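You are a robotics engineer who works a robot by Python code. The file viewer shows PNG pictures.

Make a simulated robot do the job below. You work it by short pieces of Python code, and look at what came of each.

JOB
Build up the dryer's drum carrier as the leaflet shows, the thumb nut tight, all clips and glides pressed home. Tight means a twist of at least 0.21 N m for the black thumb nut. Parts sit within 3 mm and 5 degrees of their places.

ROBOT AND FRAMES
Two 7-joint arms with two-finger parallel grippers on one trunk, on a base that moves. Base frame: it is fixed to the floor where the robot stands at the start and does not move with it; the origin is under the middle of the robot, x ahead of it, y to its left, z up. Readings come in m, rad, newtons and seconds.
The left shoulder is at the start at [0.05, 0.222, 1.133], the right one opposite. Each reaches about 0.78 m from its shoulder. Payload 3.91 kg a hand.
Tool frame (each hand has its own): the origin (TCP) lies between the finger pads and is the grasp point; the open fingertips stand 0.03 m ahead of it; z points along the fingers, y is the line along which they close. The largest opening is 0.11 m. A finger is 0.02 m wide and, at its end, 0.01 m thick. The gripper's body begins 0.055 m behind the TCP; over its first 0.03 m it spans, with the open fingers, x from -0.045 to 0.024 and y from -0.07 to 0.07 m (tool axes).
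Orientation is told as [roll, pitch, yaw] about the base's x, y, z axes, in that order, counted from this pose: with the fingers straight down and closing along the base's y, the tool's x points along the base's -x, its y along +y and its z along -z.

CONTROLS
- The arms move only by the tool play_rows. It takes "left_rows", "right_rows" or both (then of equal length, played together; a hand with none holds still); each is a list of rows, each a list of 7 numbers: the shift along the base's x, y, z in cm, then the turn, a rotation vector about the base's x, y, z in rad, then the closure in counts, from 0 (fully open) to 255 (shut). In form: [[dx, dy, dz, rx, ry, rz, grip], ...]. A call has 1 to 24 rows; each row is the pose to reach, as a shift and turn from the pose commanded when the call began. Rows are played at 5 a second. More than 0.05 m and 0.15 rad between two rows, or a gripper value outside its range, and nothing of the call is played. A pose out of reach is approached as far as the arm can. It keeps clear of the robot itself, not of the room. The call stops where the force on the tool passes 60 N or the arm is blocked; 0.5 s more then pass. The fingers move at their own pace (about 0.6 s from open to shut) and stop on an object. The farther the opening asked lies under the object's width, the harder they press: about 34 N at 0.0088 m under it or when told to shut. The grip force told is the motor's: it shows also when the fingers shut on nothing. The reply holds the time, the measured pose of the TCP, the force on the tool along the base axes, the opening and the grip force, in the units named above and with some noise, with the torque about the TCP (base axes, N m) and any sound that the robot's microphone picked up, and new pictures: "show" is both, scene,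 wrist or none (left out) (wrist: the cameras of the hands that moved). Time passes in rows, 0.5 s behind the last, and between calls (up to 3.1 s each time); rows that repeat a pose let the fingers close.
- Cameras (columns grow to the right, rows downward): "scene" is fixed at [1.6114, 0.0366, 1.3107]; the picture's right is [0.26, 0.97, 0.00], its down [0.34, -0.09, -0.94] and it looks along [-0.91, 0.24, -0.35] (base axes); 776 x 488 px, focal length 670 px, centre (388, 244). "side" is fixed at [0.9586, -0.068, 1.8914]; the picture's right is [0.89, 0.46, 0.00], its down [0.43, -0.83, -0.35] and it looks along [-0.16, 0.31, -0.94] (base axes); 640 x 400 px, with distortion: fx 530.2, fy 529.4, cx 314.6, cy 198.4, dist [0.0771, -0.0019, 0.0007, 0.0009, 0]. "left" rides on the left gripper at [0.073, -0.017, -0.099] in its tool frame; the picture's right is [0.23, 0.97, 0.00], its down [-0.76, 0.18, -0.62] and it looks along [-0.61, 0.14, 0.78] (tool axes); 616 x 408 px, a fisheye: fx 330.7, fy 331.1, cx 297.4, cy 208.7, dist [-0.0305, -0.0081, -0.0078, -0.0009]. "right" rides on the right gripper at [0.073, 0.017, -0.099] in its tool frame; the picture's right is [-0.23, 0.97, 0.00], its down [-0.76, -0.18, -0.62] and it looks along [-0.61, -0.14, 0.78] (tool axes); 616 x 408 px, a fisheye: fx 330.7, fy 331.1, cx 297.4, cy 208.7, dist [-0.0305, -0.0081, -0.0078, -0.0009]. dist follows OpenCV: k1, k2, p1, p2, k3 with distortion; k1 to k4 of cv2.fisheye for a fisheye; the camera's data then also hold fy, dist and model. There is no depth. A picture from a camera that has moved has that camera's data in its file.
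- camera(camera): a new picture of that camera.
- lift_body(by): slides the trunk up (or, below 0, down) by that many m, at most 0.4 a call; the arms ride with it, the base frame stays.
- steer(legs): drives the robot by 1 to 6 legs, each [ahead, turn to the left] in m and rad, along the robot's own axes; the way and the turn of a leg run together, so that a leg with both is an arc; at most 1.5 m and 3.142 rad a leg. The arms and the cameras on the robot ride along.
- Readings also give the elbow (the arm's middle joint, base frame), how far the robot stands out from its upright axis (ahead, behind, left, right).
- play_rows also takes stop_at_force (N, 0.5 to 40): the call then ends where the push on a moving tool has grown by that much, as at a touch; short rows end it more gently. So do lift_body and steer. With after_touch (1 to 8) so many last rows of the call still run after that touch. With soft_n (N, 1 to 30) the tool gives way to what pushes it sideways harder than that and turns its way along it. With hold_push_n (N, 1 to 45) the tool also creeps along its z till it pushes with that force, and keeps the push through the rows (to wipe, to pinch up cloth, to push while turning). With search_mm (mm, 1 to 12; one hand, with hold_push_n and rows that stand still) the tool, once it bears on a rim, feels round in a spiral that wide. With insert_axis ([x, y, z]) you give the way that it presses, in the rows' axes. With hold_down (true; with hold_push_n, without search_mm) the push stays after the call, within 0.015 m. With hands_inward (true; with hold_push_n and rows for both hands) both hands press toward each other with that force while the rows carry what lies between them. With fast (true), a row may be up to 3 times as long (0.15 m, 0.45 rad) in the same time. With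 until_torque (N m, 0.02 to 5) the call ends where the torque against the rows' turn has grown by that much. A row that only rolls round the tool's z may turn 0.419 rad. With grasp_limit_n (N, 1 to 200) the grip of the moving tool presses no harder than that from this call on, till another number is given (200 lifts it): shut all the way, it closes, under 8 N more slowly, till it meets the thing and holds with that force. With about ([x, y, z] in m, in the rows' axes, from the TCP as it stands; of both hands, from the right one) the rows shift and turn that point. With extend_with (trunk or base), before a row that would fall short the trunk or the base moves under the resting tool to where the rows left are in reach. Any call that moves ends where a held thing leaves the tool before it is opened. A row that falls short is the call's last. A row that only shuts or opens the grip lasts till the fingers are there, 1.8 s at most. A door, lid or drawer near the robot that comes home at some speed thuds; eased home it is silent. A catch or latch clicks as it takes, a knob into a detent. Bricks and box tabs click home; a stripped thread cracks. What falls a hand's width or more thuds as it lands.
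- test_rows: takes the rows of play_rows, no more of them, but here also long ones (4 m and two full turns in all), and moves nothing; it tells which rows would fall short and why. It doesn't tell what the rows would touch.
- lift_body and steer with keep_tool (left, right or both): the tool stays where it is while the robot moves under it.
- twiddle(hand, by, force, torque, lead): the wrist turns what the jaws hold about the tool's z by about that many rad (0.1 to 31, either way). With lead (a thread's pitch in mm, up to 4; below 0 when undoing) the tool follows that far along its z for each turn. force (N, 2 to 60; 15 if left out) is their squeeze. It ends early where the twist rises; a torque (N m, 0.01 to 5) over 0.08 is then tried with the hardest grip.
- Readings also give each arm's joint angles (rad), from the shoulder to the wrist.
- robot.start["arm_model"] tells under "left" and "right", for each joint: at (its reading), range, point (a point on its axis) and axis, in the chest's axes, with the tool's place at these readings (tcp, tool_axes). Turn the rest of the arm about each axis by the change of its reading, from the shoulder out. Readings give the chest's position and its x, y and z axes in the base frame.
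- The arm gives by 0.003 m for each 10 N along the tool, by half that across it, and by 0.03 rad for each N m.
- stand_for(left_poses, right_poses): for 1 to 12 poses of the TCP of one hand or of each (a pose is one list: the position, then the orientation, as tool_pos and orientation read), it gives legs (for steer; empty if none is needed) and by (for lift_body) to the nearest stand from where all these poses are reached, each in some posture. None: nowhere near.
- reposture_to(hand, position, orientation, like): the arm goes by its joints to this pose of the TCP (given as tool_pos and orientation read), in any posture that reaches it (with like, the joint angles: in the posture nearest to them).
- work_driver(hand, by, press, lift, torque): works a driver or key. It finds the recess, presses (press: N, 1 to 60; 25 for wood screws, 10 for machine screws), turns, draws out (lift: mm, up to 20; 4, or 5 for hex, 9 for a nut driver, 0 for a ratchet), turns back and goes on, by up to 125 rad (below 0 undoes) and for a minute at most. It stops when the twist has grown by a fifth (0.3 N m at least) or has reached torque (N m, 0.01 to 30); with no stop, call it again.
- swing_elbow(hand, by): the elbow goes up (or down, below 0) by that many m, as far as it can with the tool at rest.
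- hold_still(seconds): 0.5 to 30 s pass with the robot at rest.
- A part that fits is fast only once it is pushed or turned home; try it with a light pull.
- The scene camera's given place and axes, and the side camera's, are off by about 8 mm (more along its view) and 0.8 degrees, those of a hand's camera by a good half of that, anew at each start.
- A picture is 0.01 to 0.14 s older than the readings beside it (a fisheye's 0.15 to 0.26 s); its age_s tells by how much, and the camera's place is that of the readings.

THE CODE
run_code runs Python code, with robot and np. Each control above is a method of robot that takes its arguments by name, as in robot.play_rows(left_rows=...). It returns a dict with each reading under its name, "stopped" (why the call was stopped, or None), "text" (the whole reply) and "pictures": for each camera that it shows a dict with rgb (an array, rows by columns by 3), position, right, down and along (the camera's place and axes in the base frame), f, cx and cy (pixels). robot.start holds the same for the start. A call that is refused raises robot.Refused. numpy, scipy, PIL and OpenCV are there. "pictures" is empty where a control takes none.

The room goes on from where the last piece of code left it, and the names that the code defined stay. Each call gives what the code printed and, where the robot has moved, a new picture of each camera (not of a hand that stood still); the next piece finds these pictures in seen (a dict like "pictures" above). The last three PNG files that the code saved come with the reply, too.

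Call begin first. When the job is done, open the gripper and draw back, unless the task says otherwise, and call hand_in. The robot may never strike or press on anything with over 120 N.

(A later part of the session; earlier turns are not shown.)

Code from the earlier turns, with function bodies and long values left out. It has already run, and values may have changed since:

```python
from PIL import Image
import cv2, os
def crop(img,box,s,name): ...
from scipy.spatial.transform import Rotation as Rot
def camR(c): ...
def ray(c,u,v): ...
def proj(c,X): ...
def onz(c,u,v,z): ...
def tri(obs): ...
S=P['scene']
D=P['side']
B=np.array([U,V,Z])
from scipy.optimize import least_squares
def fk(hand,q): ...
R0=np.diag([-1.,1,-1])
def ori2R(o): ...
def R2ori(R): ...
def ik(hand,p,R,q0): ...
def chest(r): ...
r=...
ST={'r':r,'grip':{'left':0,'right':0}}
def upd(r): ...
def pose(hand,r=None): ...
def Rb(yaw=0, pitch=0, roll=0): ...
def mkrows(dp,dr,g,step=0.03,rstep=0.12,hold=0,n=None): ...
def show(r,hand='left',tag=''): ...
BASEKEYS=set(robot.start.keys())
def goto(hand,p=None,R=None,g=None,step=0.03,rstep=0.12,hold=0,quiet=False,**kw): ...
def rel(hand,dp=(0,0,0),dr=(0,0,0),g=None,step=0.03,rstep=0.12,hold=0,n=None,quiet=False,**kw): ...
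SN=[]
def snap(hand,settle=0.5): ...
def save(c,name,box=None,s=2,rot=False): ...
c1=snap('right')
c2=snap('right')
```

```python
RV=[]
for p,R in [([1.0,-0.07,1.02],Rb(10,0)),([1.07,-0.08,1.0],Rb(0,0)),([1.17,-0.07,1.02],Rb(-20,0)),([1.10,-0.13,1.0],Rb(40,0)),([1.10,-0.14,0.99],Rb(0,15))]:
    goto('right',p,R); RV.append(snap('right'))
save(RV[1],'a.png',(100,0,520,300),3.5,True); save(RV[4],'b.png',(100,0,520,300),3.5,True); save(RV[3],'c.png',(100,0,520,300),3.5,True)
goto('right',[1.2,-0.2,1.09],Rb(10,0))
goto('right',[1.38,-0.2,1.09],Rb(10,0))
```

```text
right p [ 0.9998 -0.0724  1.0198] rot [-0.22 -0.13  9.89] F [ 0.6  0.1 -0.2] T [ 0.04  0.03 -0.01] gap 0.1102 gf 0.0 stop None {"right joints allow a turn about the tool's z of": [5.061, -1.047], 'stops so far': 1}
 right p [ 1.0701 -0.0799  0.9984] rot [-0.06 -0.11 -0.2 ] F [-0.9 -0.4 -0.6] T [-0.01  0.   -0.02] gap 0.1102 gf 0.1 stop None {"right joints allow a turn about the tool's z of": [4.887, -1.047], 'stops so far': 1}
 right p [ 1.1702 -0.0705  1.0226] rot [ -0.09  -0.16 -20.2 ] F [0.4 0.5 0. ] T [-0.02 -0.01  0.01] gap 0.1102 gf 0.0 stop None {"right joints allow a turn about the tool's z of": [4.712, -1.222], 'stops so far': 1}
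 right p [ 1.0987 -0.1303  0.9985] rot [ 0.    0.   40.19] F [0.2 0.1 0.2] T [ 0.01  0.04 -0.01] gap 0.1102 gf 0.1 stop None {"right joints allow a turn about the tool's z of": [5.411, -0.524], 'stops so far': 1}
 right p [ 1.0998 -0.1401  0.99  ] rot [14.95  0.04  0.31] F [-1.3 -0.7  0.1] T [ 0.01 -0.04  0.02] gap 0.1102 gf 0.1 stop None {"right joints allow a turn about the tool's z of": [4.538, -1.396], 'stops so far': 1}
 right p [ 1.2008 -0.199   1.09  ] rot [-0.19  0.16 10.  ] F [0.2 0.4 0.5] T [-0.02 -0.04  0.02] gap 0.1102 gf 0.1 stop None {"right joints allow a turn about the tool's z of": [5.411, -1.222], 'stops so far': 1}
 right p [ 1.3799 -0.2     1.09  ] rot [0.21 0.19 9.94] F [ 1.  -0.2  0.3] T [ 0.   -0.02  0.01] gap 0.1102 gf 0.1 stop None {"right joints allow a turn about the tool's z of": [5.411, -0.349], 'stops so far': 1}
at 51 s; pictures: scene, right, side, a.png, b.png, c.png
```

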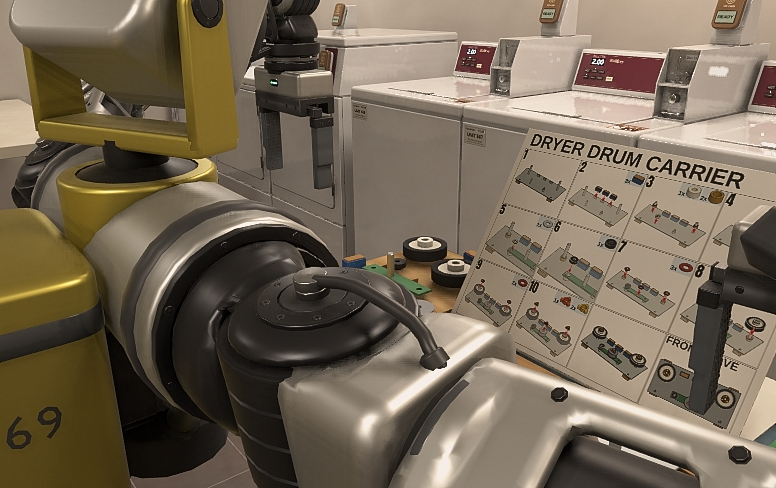

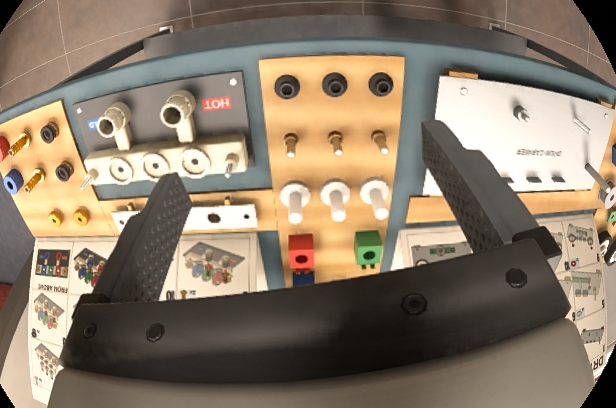

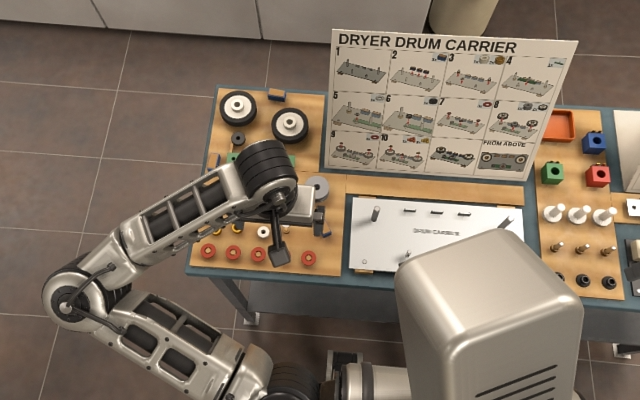

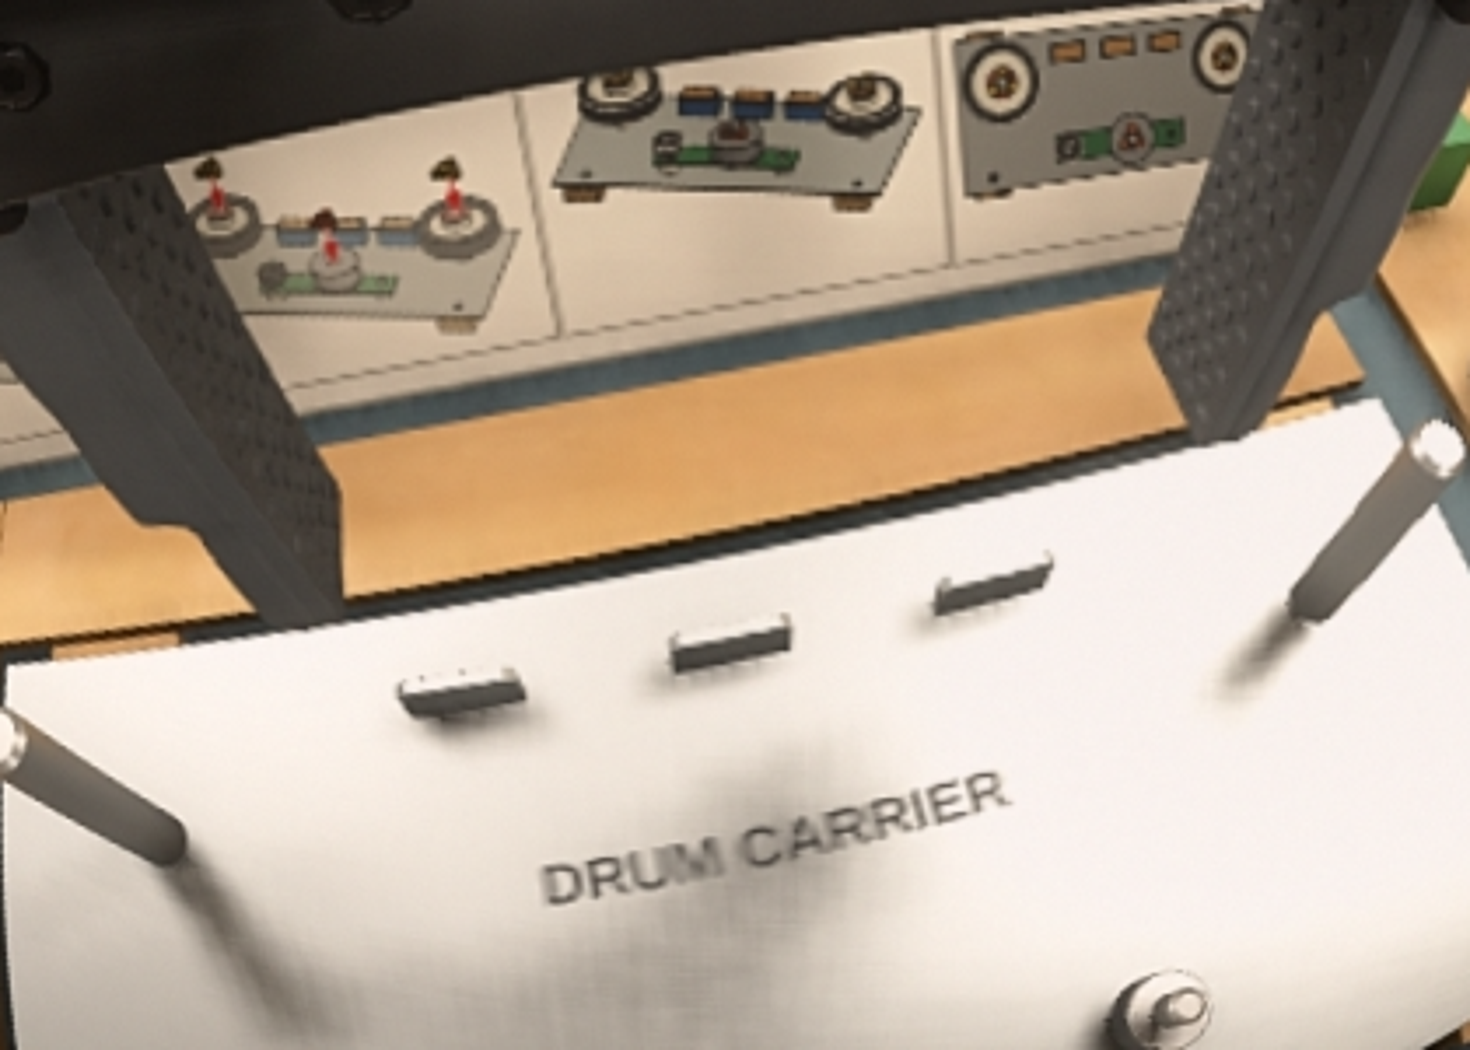

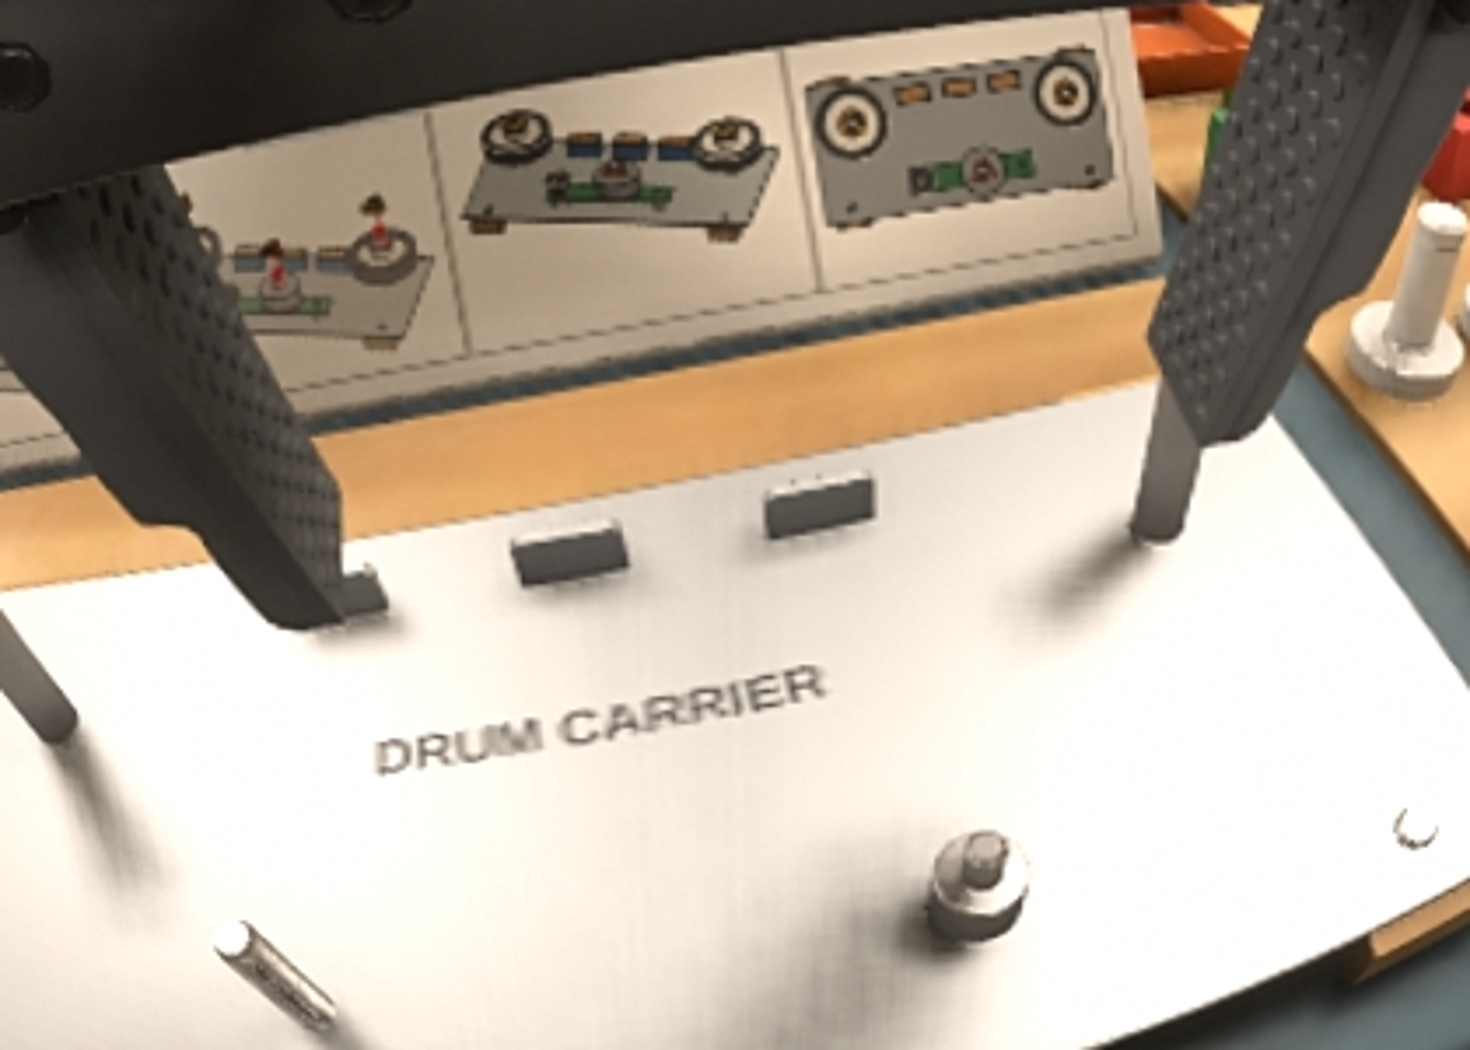

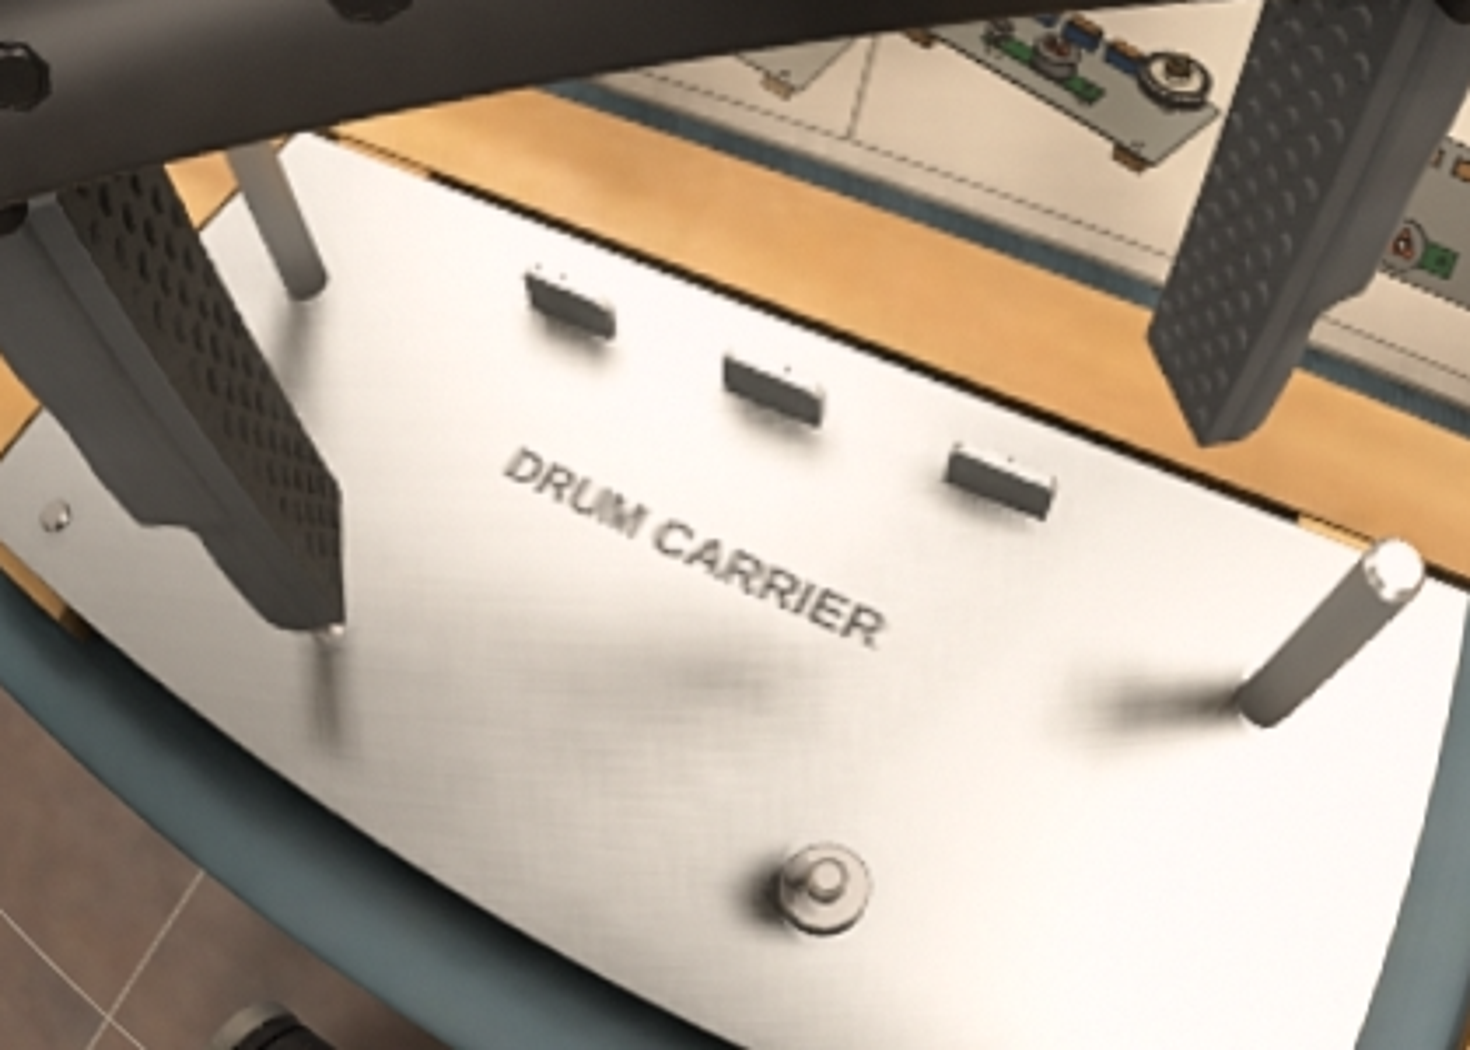

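```python
LV=[]
views=[([0.77,-0.13,1.04],Rb(0,0)),([0.73,-0.14,0.96],Rb(0,0)),([0.73,-0.18,0.96],Rb(0,20)),([0.73,-0.09,0.98],Rb(10,-15)),
([0.70,-0.15,0.97],Rb(45,0)),([0.70,-0.16,0.97],Rb(90,0)),([0.73,-0.16,0.98],Rb(90,0,15)),([0.72,-0.19,0.98],Rb(135,0)),([0.74,-0.17,1.0],Rb(170,0)),([0.70,-0.12,1.03],Rb(90,10)),([0.76,-0.12,0.98],Rb(20,0,-15))]
for p,R in views:
    r=goto('left',p,R); 
    if r['stopped']: break
    LV.append(snap('left'))
def sheet(cs,name,cols=3,s=1.0):
    ims=[Image.fromarray(c['rgb']).resize((int(616*s),int(408*s))) for c in cs]
    w,h=ims[0].size; rows=(len(ims)+cols-1)//cols
    o=Image.new('RGB',(w*cols,h*rows))
    for i,m in enumerate(ims): o.paste(m,((i%cols)*w,(i//cols)*h))
    o.save(name)
sheet(LV,'a.png',3,0.9); save(LV[1],'b.png',(100,0,520,300),3.5,True); save(LV[2],'c.png',(100,0,520,300),3.5,True)
```

```text
left p [ 0.7709 -0.1297  1.0383] rot [-0.06  0.06 -0.43] F [-0.5 -0.6  0.3] T [0.04 0.03 0.02] gap 0.1099 gf 0.0 stop None {"left joints allow a turn about the tool's z of": [0.698, -5.236], 'stops so far': 1}
 left p [ 0.7296 -0.1405  0.9624] rot [-0.06  0.11  0.03] F [ 0.6 -0.1  0.1] T [-0.03  0.01  0.  ] gap 0.1099 gf 0.0 stop None {"left joints allow a turn about the tool's z of": [0.698, -5.236], 'stops so far': 1}
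 left p [ 0.7289 -0.1806  0.9593] rot [20.11 -0.1   0.07] F [1.4 0.5 0.1] T [-0.02 -0.02  0.02] gap 0.1099 gf 0.1 stop None {"left joints allow a turn about the tool's z of": [0.698, -5.061], 'stops so far': 1}
 left p [ 0.7297 -0.0883  0.9816] rot [-15.4   -1.73   9.88] F [ 0.4  0.6 -0.2] T [ 0.02 -0.01  0.02] gap 0.1099 gf 0.0 stop None {"left joints allow a turn about the tool's z of": [0.698, -5.411], 'stops so far': 1}
 left p [ 0.7009 -0.15    0.9686] rot [ 0.05  0.02 45.06] F [0.6 0.6 0.6] T [-0.01  0.01  0.  ] gap 0.1099 gf 0.0 stop None {"left joints allow a turn about the tool's z of": [1.222, -4.538], 'stops so far': 1}
 left p [ 0.7001 -0.1609  0.9699] rot [ 0.09 -0.   89.77] F [0.1 0.1 0.2] T [ 0.01 -0.    0.01] gap 0.1099 gf 0.1 stop None {"left joints allow a turn about the tool's z of": [2.094, -3.84], 'stops so far': 1}
 left p [ 0.73   -0.161   0.9793] rot [-11.56  11.92  89.47] F [-0.8 -0.2 -0.8] T [ 0.   -0.02 -0.01] gap 0.1099 gf 0.0 stop None {"left joints allow a turn about the tool's z of": [2.269, -3.665], 'stops so far': 1}
 left p [ 0.7198 -0.1894  0.9812] rot [ -0.37  -0.32 134.97] F [0.2 0.  0. ] T [-0.01  0.03 -0.02] gap 0.1099 gf 0.1 stop None {"left joints allow a turn about the tool's z of": [2.967, -2.793], 'stops so far': 1}
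 left p [ 0.7388 -0.1708  0.9991] rot [  0.26  -0.02 170.15] F [ 0.1 -0.9  0. ] T [-0.01  0.01  0.  ] gap 0.1099 gf 0.1 stop None {"left joints allow a turn about the tool's z of": [3.665, -2.269], 'stops so far': 1}
 left p [ 0.7015 -0.119   1.0306] rot [ 8.17  7.76 90.  ] F [-0.5 -0.1 -0.7] T [-0.08  0.02  0.01] gap 0.1099 gf 0.0 stop None {"left joints allow a turn about the tool's z of": [2.094, -3.665], 'stops so far': 1}
 left p [ 0.7592 -0.1202  0.9801] rot [  2.79 -14.59  19.31] F [ 0.1 -0.2  0.5] T [ 0.   -0.02 -0.02] gap 0.1099 gf 0.1 stop None {"left joints allow a turn about the tool's z of": [0.873, -5.061], 'stops so far': 1}
at 75 s; pictures: scene, left, side, a.png, b.png, c.png
```

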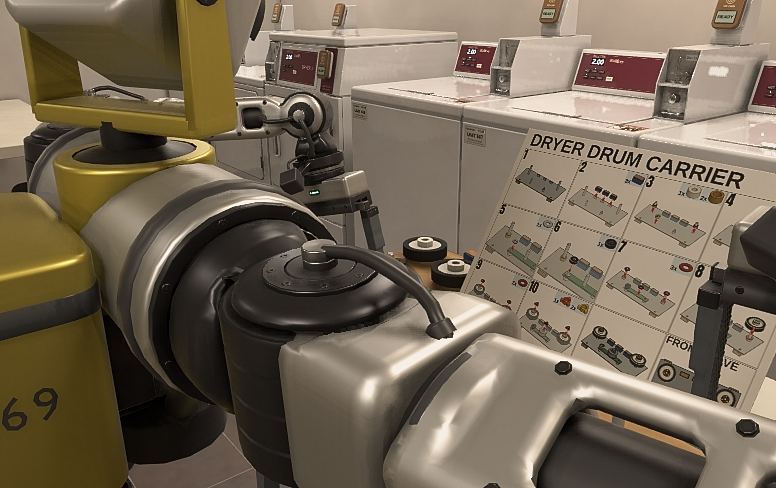

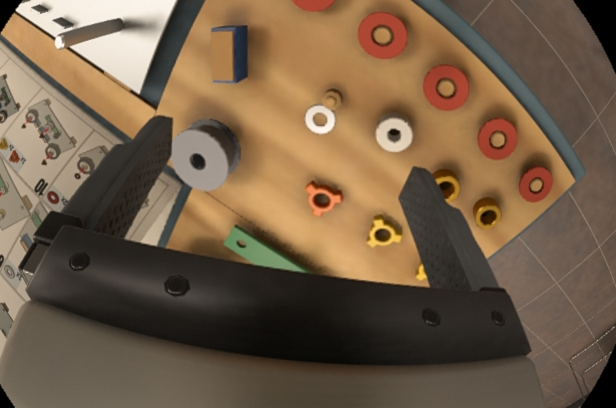

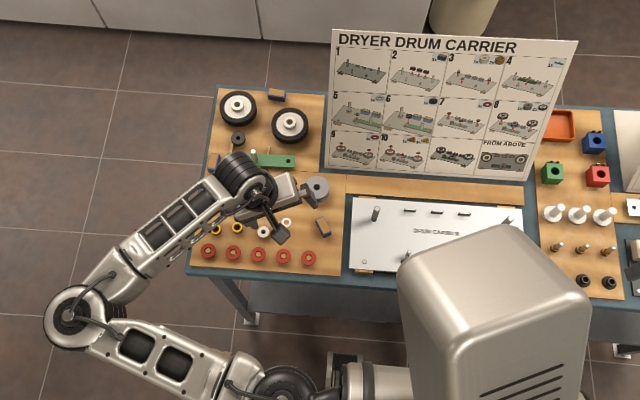

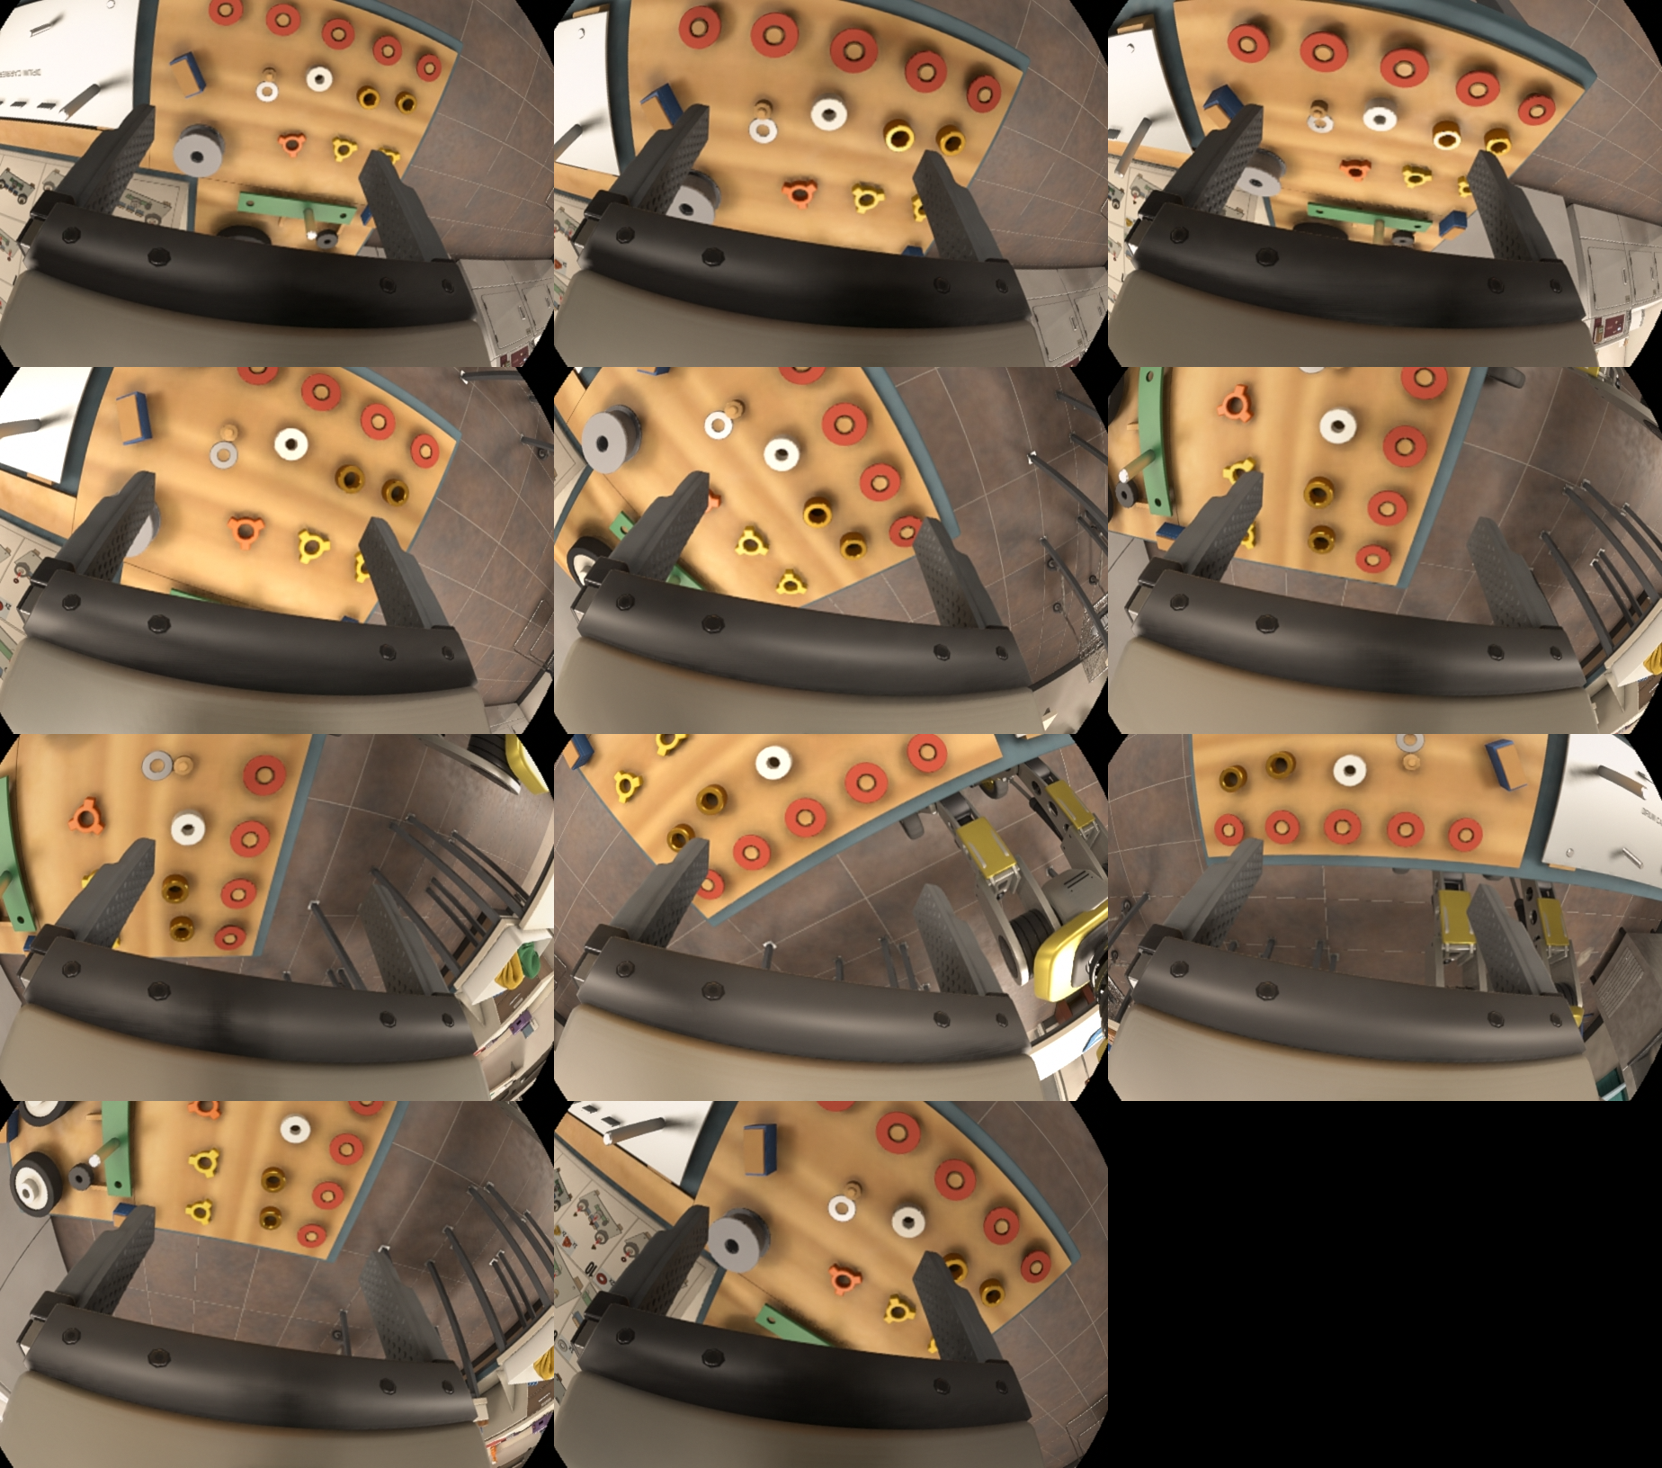

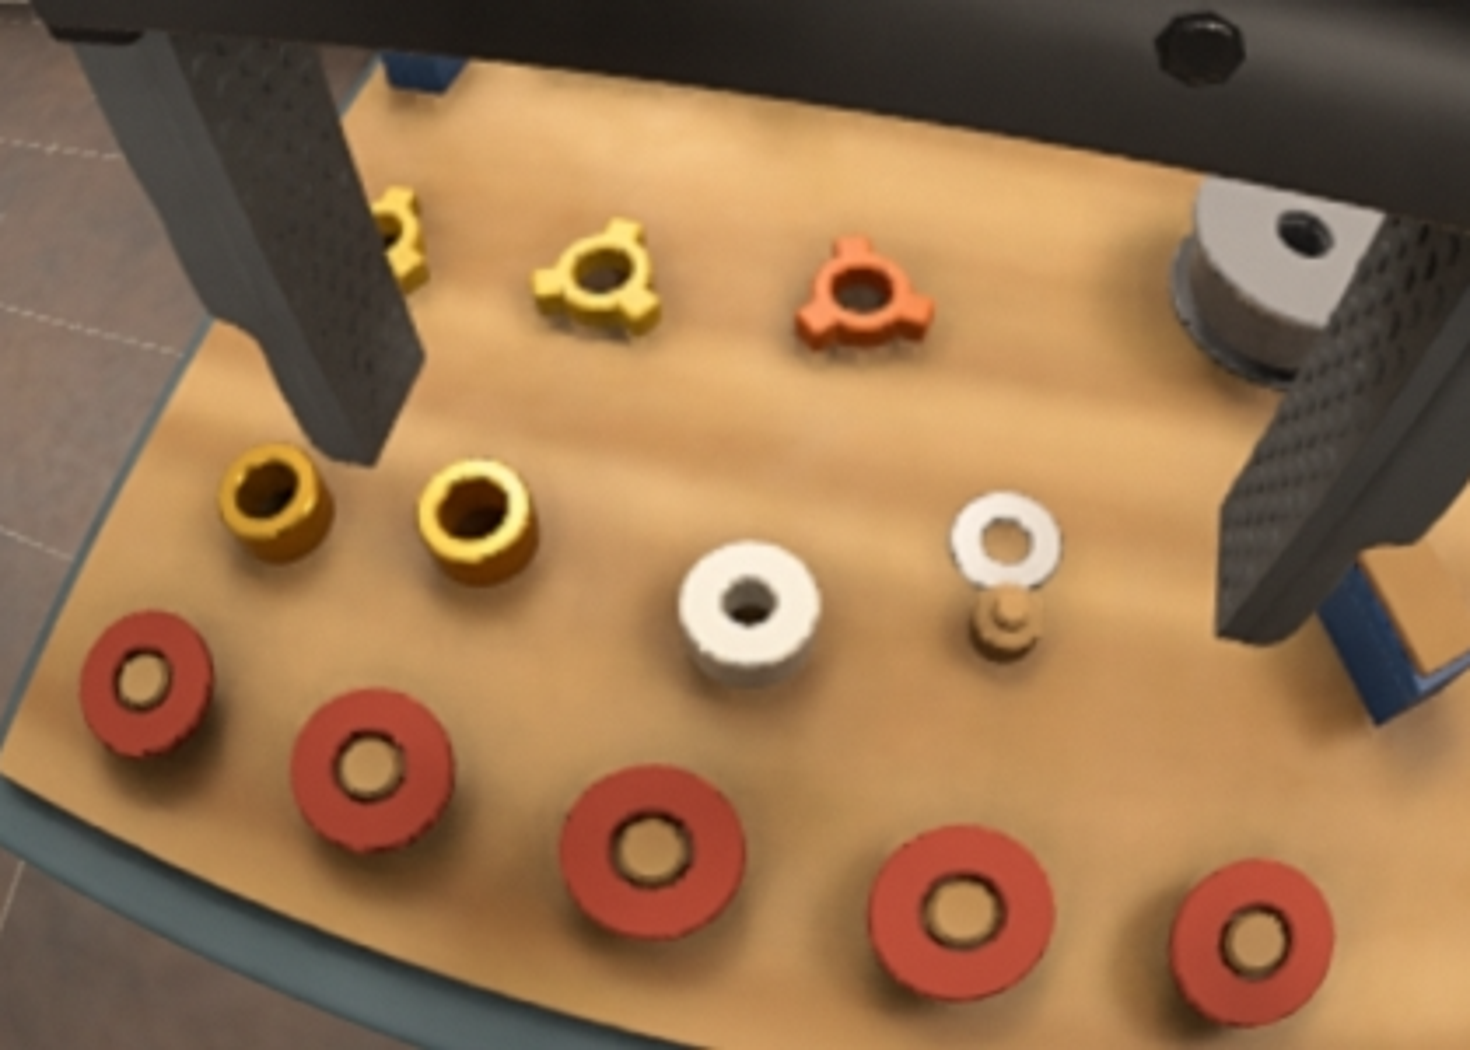

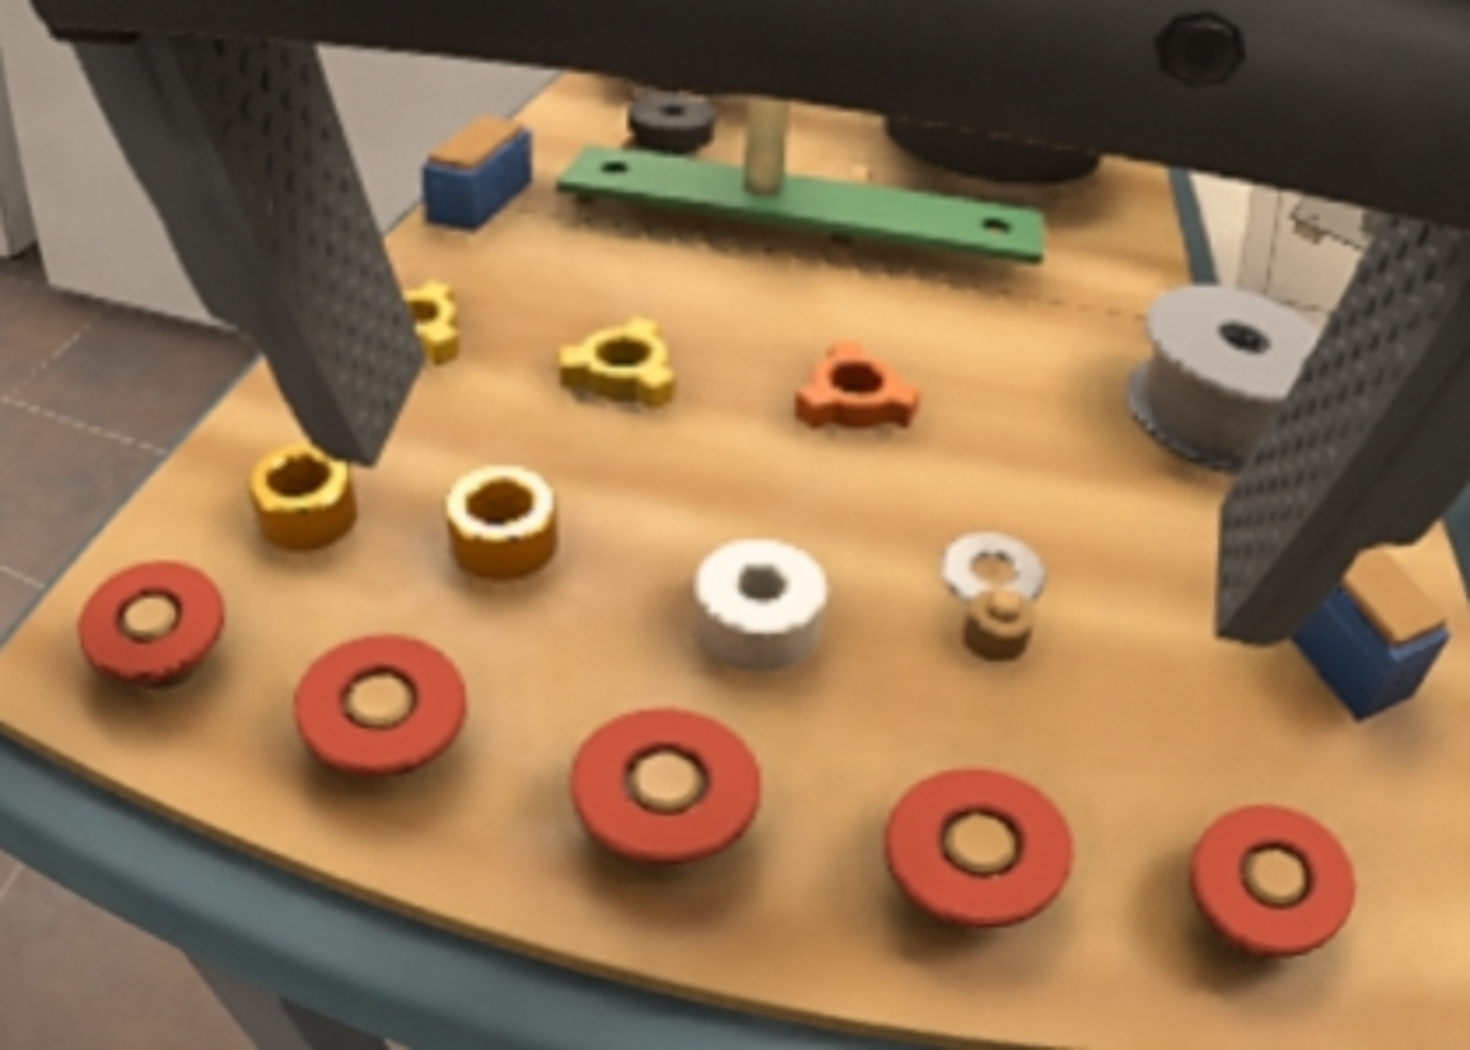

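```python
from scipy import ndimage as ndi
print(ST['r']['chest position'],ST['r']['robot x, y, heading'],ST['r']['trunk travel left (down, up)'])
CAL={'left':np.zeros(6),'right':np.zeros(6)}
def cc(c,cal=None):
    cal=CAL[c['hand']] if cal is None else cal
    Rw=B@camR(c).T; Uu,_,Vt=np.linalg.svd(Rw); Rw=Uu@Vt
    o=dict(c); o['position']=B@c['position']+Rw@cal[:3]
    Rn=Rw@Rot.from_rotvec(cal[3:6]).as_matrix()
    o['right'],o['down'],o['along']=Rn.T
    if len(cal)>6:
        o['f']=c['f']*(1+cal[6]); o['fy']=c['fy']*(1+cal[6])
    return o
def rays(c,uv):
    uv=np.atleast_2d(uv).astype(float)
    xd=(uv[:,0]-c['cx'])/c['f']; yd=(uv[:,1]-c['cy'])/c['fy']; rd=np.maximum(np.hypot(xd,yd),1e-9); k=c['dist']; t=rd.copy()
    for i in range(8):
        t-=(t*(1+k[0]*t**2+k[1]*t**4+k[2]*t**6+k[3]*t**8)-rd)/(1+3*k[0]*t**2+5*k[1]*t**4+7*k[2]*t**6+9*k[3]*t**8)
    return np.stack([np.sin(t)*xd/rd,np.sin(t)*yd/rd,np.cos(t)],1)@camR(c)
def onzs(c,uv,z):
    d=rays(c,uv); o=c['position']; return o+d*((z-o[2])/d[:,2])[:,None]
from skimage import measure
```

```text
[1.1477, -0.0574, 1.1482] [1.1457, -0.0557, 1.967] [-0.39, 0.093]
Traceback (most recent call last):
  File "code16", line 22, in <module>
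    from skimage import measure
ModuleNotFoundError: No module named 'skimage'
at 75 s; pictures: none, as the robot has not moved
```

```python
def contours(val,thr,s=4,minarea=60):
    big=cv2.resize(val.astype(np.float32),None,fx=s,fy=s,interpolation=cv2.INTER_LINEAR)
    cs,h=cv2.findContours((big>thr).astype(np.uint8),cv2.RETR_EXTERNAL,cv2.CHAIN_APPROX_NONE)
    return [((k[:,0,:]+0.5)/s-0.5) for k in cs if cv2.contourArea(k)>minarea*s*s]
def fitcirc(p):
    A=np.c_[2*p[:,:2],np.ones(len(p))]; s=np.linalg.lstsq(A,(p[:,:2]**2).sum(1),rcond=None)[0]
    rr=np.sqrt(s[2]+s[0]**2+s[1]**2); return s[:2],rr,np.std(np.linalg.norm(p[:,:2]-s[:2],axis=1))
def redness(img):
    f=img.astype(float); return (f[...,0]-1.9*f[...,1]+0.3*f[...,2])/(f[...,0]+20)
c=LV[1]; print(c['rgb'][55,320],c['rgb'][100,280],c['rgb'][20,340], redness(c['rgb'])[[55,100,20],[320,280,340]])
reds0=np.array([[0.627+0.0495*i,-0.183] for i in range(5)])
OBS=[]
for i,c in enumerate(LV):
    k=cc(c)
    for ct in contours(redness(c['rgb']),0.02,minarea=200):
        if ct[:,1].min()<1.5: continue
        ce,rr,sd=fitcirc(onzs(k,ct,0.875))
        j=np.argmin(np.linalg.norm(reds0-ce,axis=1))
        if np.linalg.norm(reds0[j]-ce)<0.02:
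            print(i,j,ce,round(rr*1e3,2),round(sd*1e3,2))
            if sd<0.0005: OBS.append((i,j,ct[::8]))
```

```text
[155  67  49] [181 133  83] [146 104  61] [ 0.2423 -0.2328 -0.2006]
0 0 [ 0.6169 -0.1827] 15.2 0.16
0 1 [ 0.6667 -0.1823] 15.13 0.11
0 2 [ 0.7164 -0.1816] 15.01 0.11
0 3 [ 0.7662 -0.181 ] 14.93 0.12
1 0 [ 0.6191 -0.1819] 15.32 0.26
1 1 [ 0.6687 -0.1814] 15.12 0.14
1 2 [ 0.7184 -0.1808] 15.02 0.12
1 3 [ 0.7681 -0.1803] 14.94 0.16
1 4 [ 0.8177 -0.1798] 14.99 0.19
2 0 [ 0.6181 -0.1837] 15.34 0.45
2 1 [ 0.6675 -0.183 ] 15.2 0.31
2 2 [ 0.7171 -0.1824] 15.12 0.3
2 3 [ 0.7666 -0.1816] 15.13 0.33
2 4 [ 0.8162 -0.181 ] 15.2 0.35
3 0 [ 0.6177 -0.1816] 15.17 0.2
3 1 [ 0.6676 -0.1813] 15.08 0.11
3 2 [ 0.7174 -0.1809] 15.05 0.09
4 0 [ 0.6203 -0.1796] 14.18 1.47
4 1 [ 0.6686 -0.1804] 15.03 0.09
4 2 [ 0.7182 -0.18  ] 14.93 0.1
5 0 [ 0.6158 -0.1777] 15.34 0.26
5 1 [ 0.666  -0.1773] 15.22 0.13
5 2 [ 0.7161 -0.1768] 15.14 0.1
6 0 [ 0.6169 -0.1767] 15.45 0.4
6 1 [ 0.6664 -0.1764] 15.12 0.2
6 2 [ 0.7161 -0.176 ] 15.05 0.12
6 3 [ 0.7656 -0.1756] 14.95 0.1
7 0 [ 0.6149 -0.1796] 12.24 4.03
7 1 [ 0.6637 -0.1767] 15.04 0.14
7 2 [ 0.7134 -0.1763] 15.0 0.11
7 3 [ 0.7631 -0.1758] 14.91 0.1
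8 4 [ 0.8112 -0.1771] 14.99 0.12
8 0 [ 0.6131 -0.1789] 15.06 0.21
8 3 [ 0.7617 -0.1776] 14.95 0.12
8 1 [ 0.6626 -0.1785] 14.99 0.12
8 2 [ 0.7121 -0.1781] 14.98 0.13
9 0 [ 0.6166 -0.1764] 15.16 0.27
9 1 [ 0.6665 -0.1759] 15.11 0.17
9 2 [ 0.7162 -0.1754] 15.08 0.1
10 0 [ 0.6172 -0.1816] 15.49 0.25
10 1 [ 0.667 -0.181] 15.29 0.1
10 2 [ 0.7171 -0.1804] 15.14 0.09
10 3 [ 0.767  -0.1798] 15.03 0.12
at 75 s; pictures: none, as the robot has not moved
```

```python
def sil(k,ct,ce,zt,t,rr):
    a=onzs(k,ct,zt)[:,:2]-ce; b=onzs(k,ct,zt-t)[:,:2]-ce
    d=b-a; s=np.clip(-(a*d).sum(1)/np.maximum((d*d).sum(1),1e-15),0,1)
    return np.linalg.norm(a+s[:,None]*d,axis=1)-rr
def res(x,per=False):
    cal=x[:6]; ce=x[6:16].reshape(5,2); zt,t,rr=x[16:19]; out=[]
    ks=[cc(c,cal) for c in LV]
    for i,j,ct in OBS: out.append(sil(ks[i],ct,ce[j],zt,t,rr)*1e3)
    return out if per else np.concatenate(out)
x0=np.r_[np.zeros(6),reds0.ravel(),0.875,0.002,0.015]
s=least_squares(res,x0,x_scale=0.001,loss='soft_l1',f_scale=0.2)
print(s.x, np.std(s.fun))
J=s.jac; print(np.sqrt(np.diag(np.linalg.inv(J.T@J)))*np.std(s.fun)*1e3)
CAL['left']=s.x[:6]
for i,j,ct in OBS:
    ce,rr,sd=fitcirc(onzs(cc(LV[i]),ct,s.x[16]-s.x[17]/2)); print(i,j,((ce-s.x[6:16].reshape(5,2)[j])*1e3).round(2),round(rr*1e3,2))
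```

```text
[ 0.0037  0.0012  0.0031  0.0031 -0.0065  0.0012  0.6151 -0.1802  0.6647 -0.18    0.7144 -0.1797  0.7639 -0.1792  0.8136 -0.1789  0.8741  0.0016  0.0148] 0.5402959722432504
[0.2154 0.2414 0.233  1.0033 1.0172 0.7943 0.1844 0.1405 0.1168 0.094  0.0681 0.0637 0.0638 0.0608 0.1515 0.1388 0.1771 0.182  0.0385]
0 0 [-0.58 -0.34] 15.13
0 1 [-0.62 -0.31] 15.07
0 2 [-0.76 -0.2 ] 14.98
0 3 [-0.66 -0.27] 14.92
1 0 [1.2 0.4] 15.24
1 1 [0.93 0.5 ] 15.07
1 2 [0.78 0.52] 15.0
1 3 [0.95 0.43] 14.96
1 4 [0.94 0.39] 15.04
2 0 [-0.44 -0.46] 15.36
2 1 [-0.63 -0.25] 15.23
2 2 [-0.63 -0.07] 15.17
2 3 [-0.4  -0.01] 15.18
2 4 [-0.28  0.12] 15.29
3 0 [ 0.08 -0.24] 15.05
3 1 [-0.04 -0.35] 15.0
3 2 [-0.21 -0.45] 15.01
4 1 [ 0.7  -1.26] 14.99
4 2 [ 0.41 -1.35] 14.91
5 0 [-0.74 -0.07] 15.31
5 1 [-0.28 -0.14] 15.17
5 2 [ 0.09 -0.22] 15.12
6 0 [-0.16  0.6 ] 15.43
6 1 [-0.19  0.37] 15.15
6 2 [-0.12  0.21] 15.08
6 3 [-0.08 -0.09] 15.0
7 1 [0.   0.27] 15.04
7 2 [0.04 0.17] 14.99
7 3 [0.14 0.  ] 14.89
8 4 [-0.11 -0.38] 14.95
8 0 [ 0.22 -0.27] 15.11
8 3 [ 0.21 -0.44] 14.92
8 1 [ 0.35 -0.26] 15.0
8 2 [ 0.22 -0.34] 14.99
9 0 [-0.46  1.52] 15.13
9 1 [-0.31  1.44] 15.1
9 2 [-0.31  1.31] 15.07
10 0 [0.23 0.12] 15.33
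10 1 [-0.01  0.25] 15.17
10 2 [-0.1  0.3] 15.04
10 3 [-0.02  0.2 ] 14.96
at 75 s; pictures: none, as the robot has not moved
```

```python
from PIL import ImageDraw
def toolpts(c,X): return c['tp']+np.atleast_2d(X)@c['tR'].T
def overlay(c,curves,name,box=None,s=4,rot=True,cols=None):
    k=cc(c); img=c['rgb']; box=box or (100,0,520,300); x0,y0,x1,y1=box
    im=Image.fromarray(img[y0:y1,x0:x1]).resize((int((x1-x0)*s),int((y1-y0)*s)),Image.BICUBIC); d=ImageDraw.Draw(im)
    for i,cv in enumerate(curves):
        uv=(proj(k,cv)+0.5-[x0,y0])*s; col=(cols or ['lime'])[i%len(cols or [1])]
        if len(uv)==1: d.ellipse([uv[0,0]-2,uv[0,1]-2,uv[0,0]+2,uv[0,1]+2],fill=col)
        else: d.line([tuple(x) for x in uv],fill=col,width=1)
    if rot: im=im.rotate(180)
    if name: im.save(name)
    return im
def fingers(c,zt=0.03):
    g=c['gap']/2; out=[]
    for sg in (1,-1):
        out.append(toolpts(c,[[0.01,sg*g,-0.02],[0.01,sg*g,zt],[-0.01,sg*g,zt],[-0.01,sg*g,-0.02]]))
        out.append(toolpts(c,[[0.01,sg*g,zt],[0.01,sg*(g+.01),zt]]))
    return out
goto('left',[0.70,0.03,1.0],Rb(25,0)); F1=snap('left')
goto('left',[0.70,0.09,1.02],Rb(25,10)); F2=snap('left')
goto('left',[0.70,0.04,0.99],Rb(90,0)); F3=snap('left')
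goto('left',[0.78,-0.08,1.0],Rb(0,0),g=200,hold=2); F4=snap('left')
overlay(F4,fingers(F4),'a.png',(200,80,400,300),5)
overlay(F1,fingers(F1),'b.png',None,3.5)
overlay(F2,[],'c.png',None,3.5)
```

```text
left p [0.6998 0.0294 1.0003] rot [-0.29 -0.3  25.07] F [0.6 0.8 0.4] T [-0.01  0.03  0.  ] gap 0.1099 gf 0.1 stop None {"left joints allow a turn about the tool's z of": [0.698, -5.236], 'stops so far': 1}
 left p [0.7008 0.0899 1.0198] rot [ 9.48  2.04 24.95] F [ 0.4 -0.2  0. ] T [ 0.    0.01 -0.01] gap 0.1099 gf 0.1 stop None {"left joints allow a turn about the tool's z of": [0.524, -5.411], 'stops so far': 1}
 left p [0.6992 0.0391 0.9894] rot [ 0.4   0.32 90.17] F [ 0.  -0.8 -0.4] T [ 0.03 -0.06  0.  ] gap 0.1099 gf 0.1 stop None {"left joints allow a turn about the tool's z of": [1.745, -4.189], 'stops so far': 1}
 left p [ 0.7813 -0.0782  0.999 ] rot [-0.23  0.   -0.14] F [ 0.7  0.5 -0.6] T [ 0.03 -0.   -0.01] gap 0.0235 gf 0.0 stop None {'left_mean force': [0.45, -0.37, -0.23], 'right_mean force': [-0.14, -0.05, -0.24], "left joints allow a turn about the tool's z of": [0.698, -5.236], 'stops so far': 1}
at 85 s; pictures: scene, left, side, a.png, b.png, c.png
```

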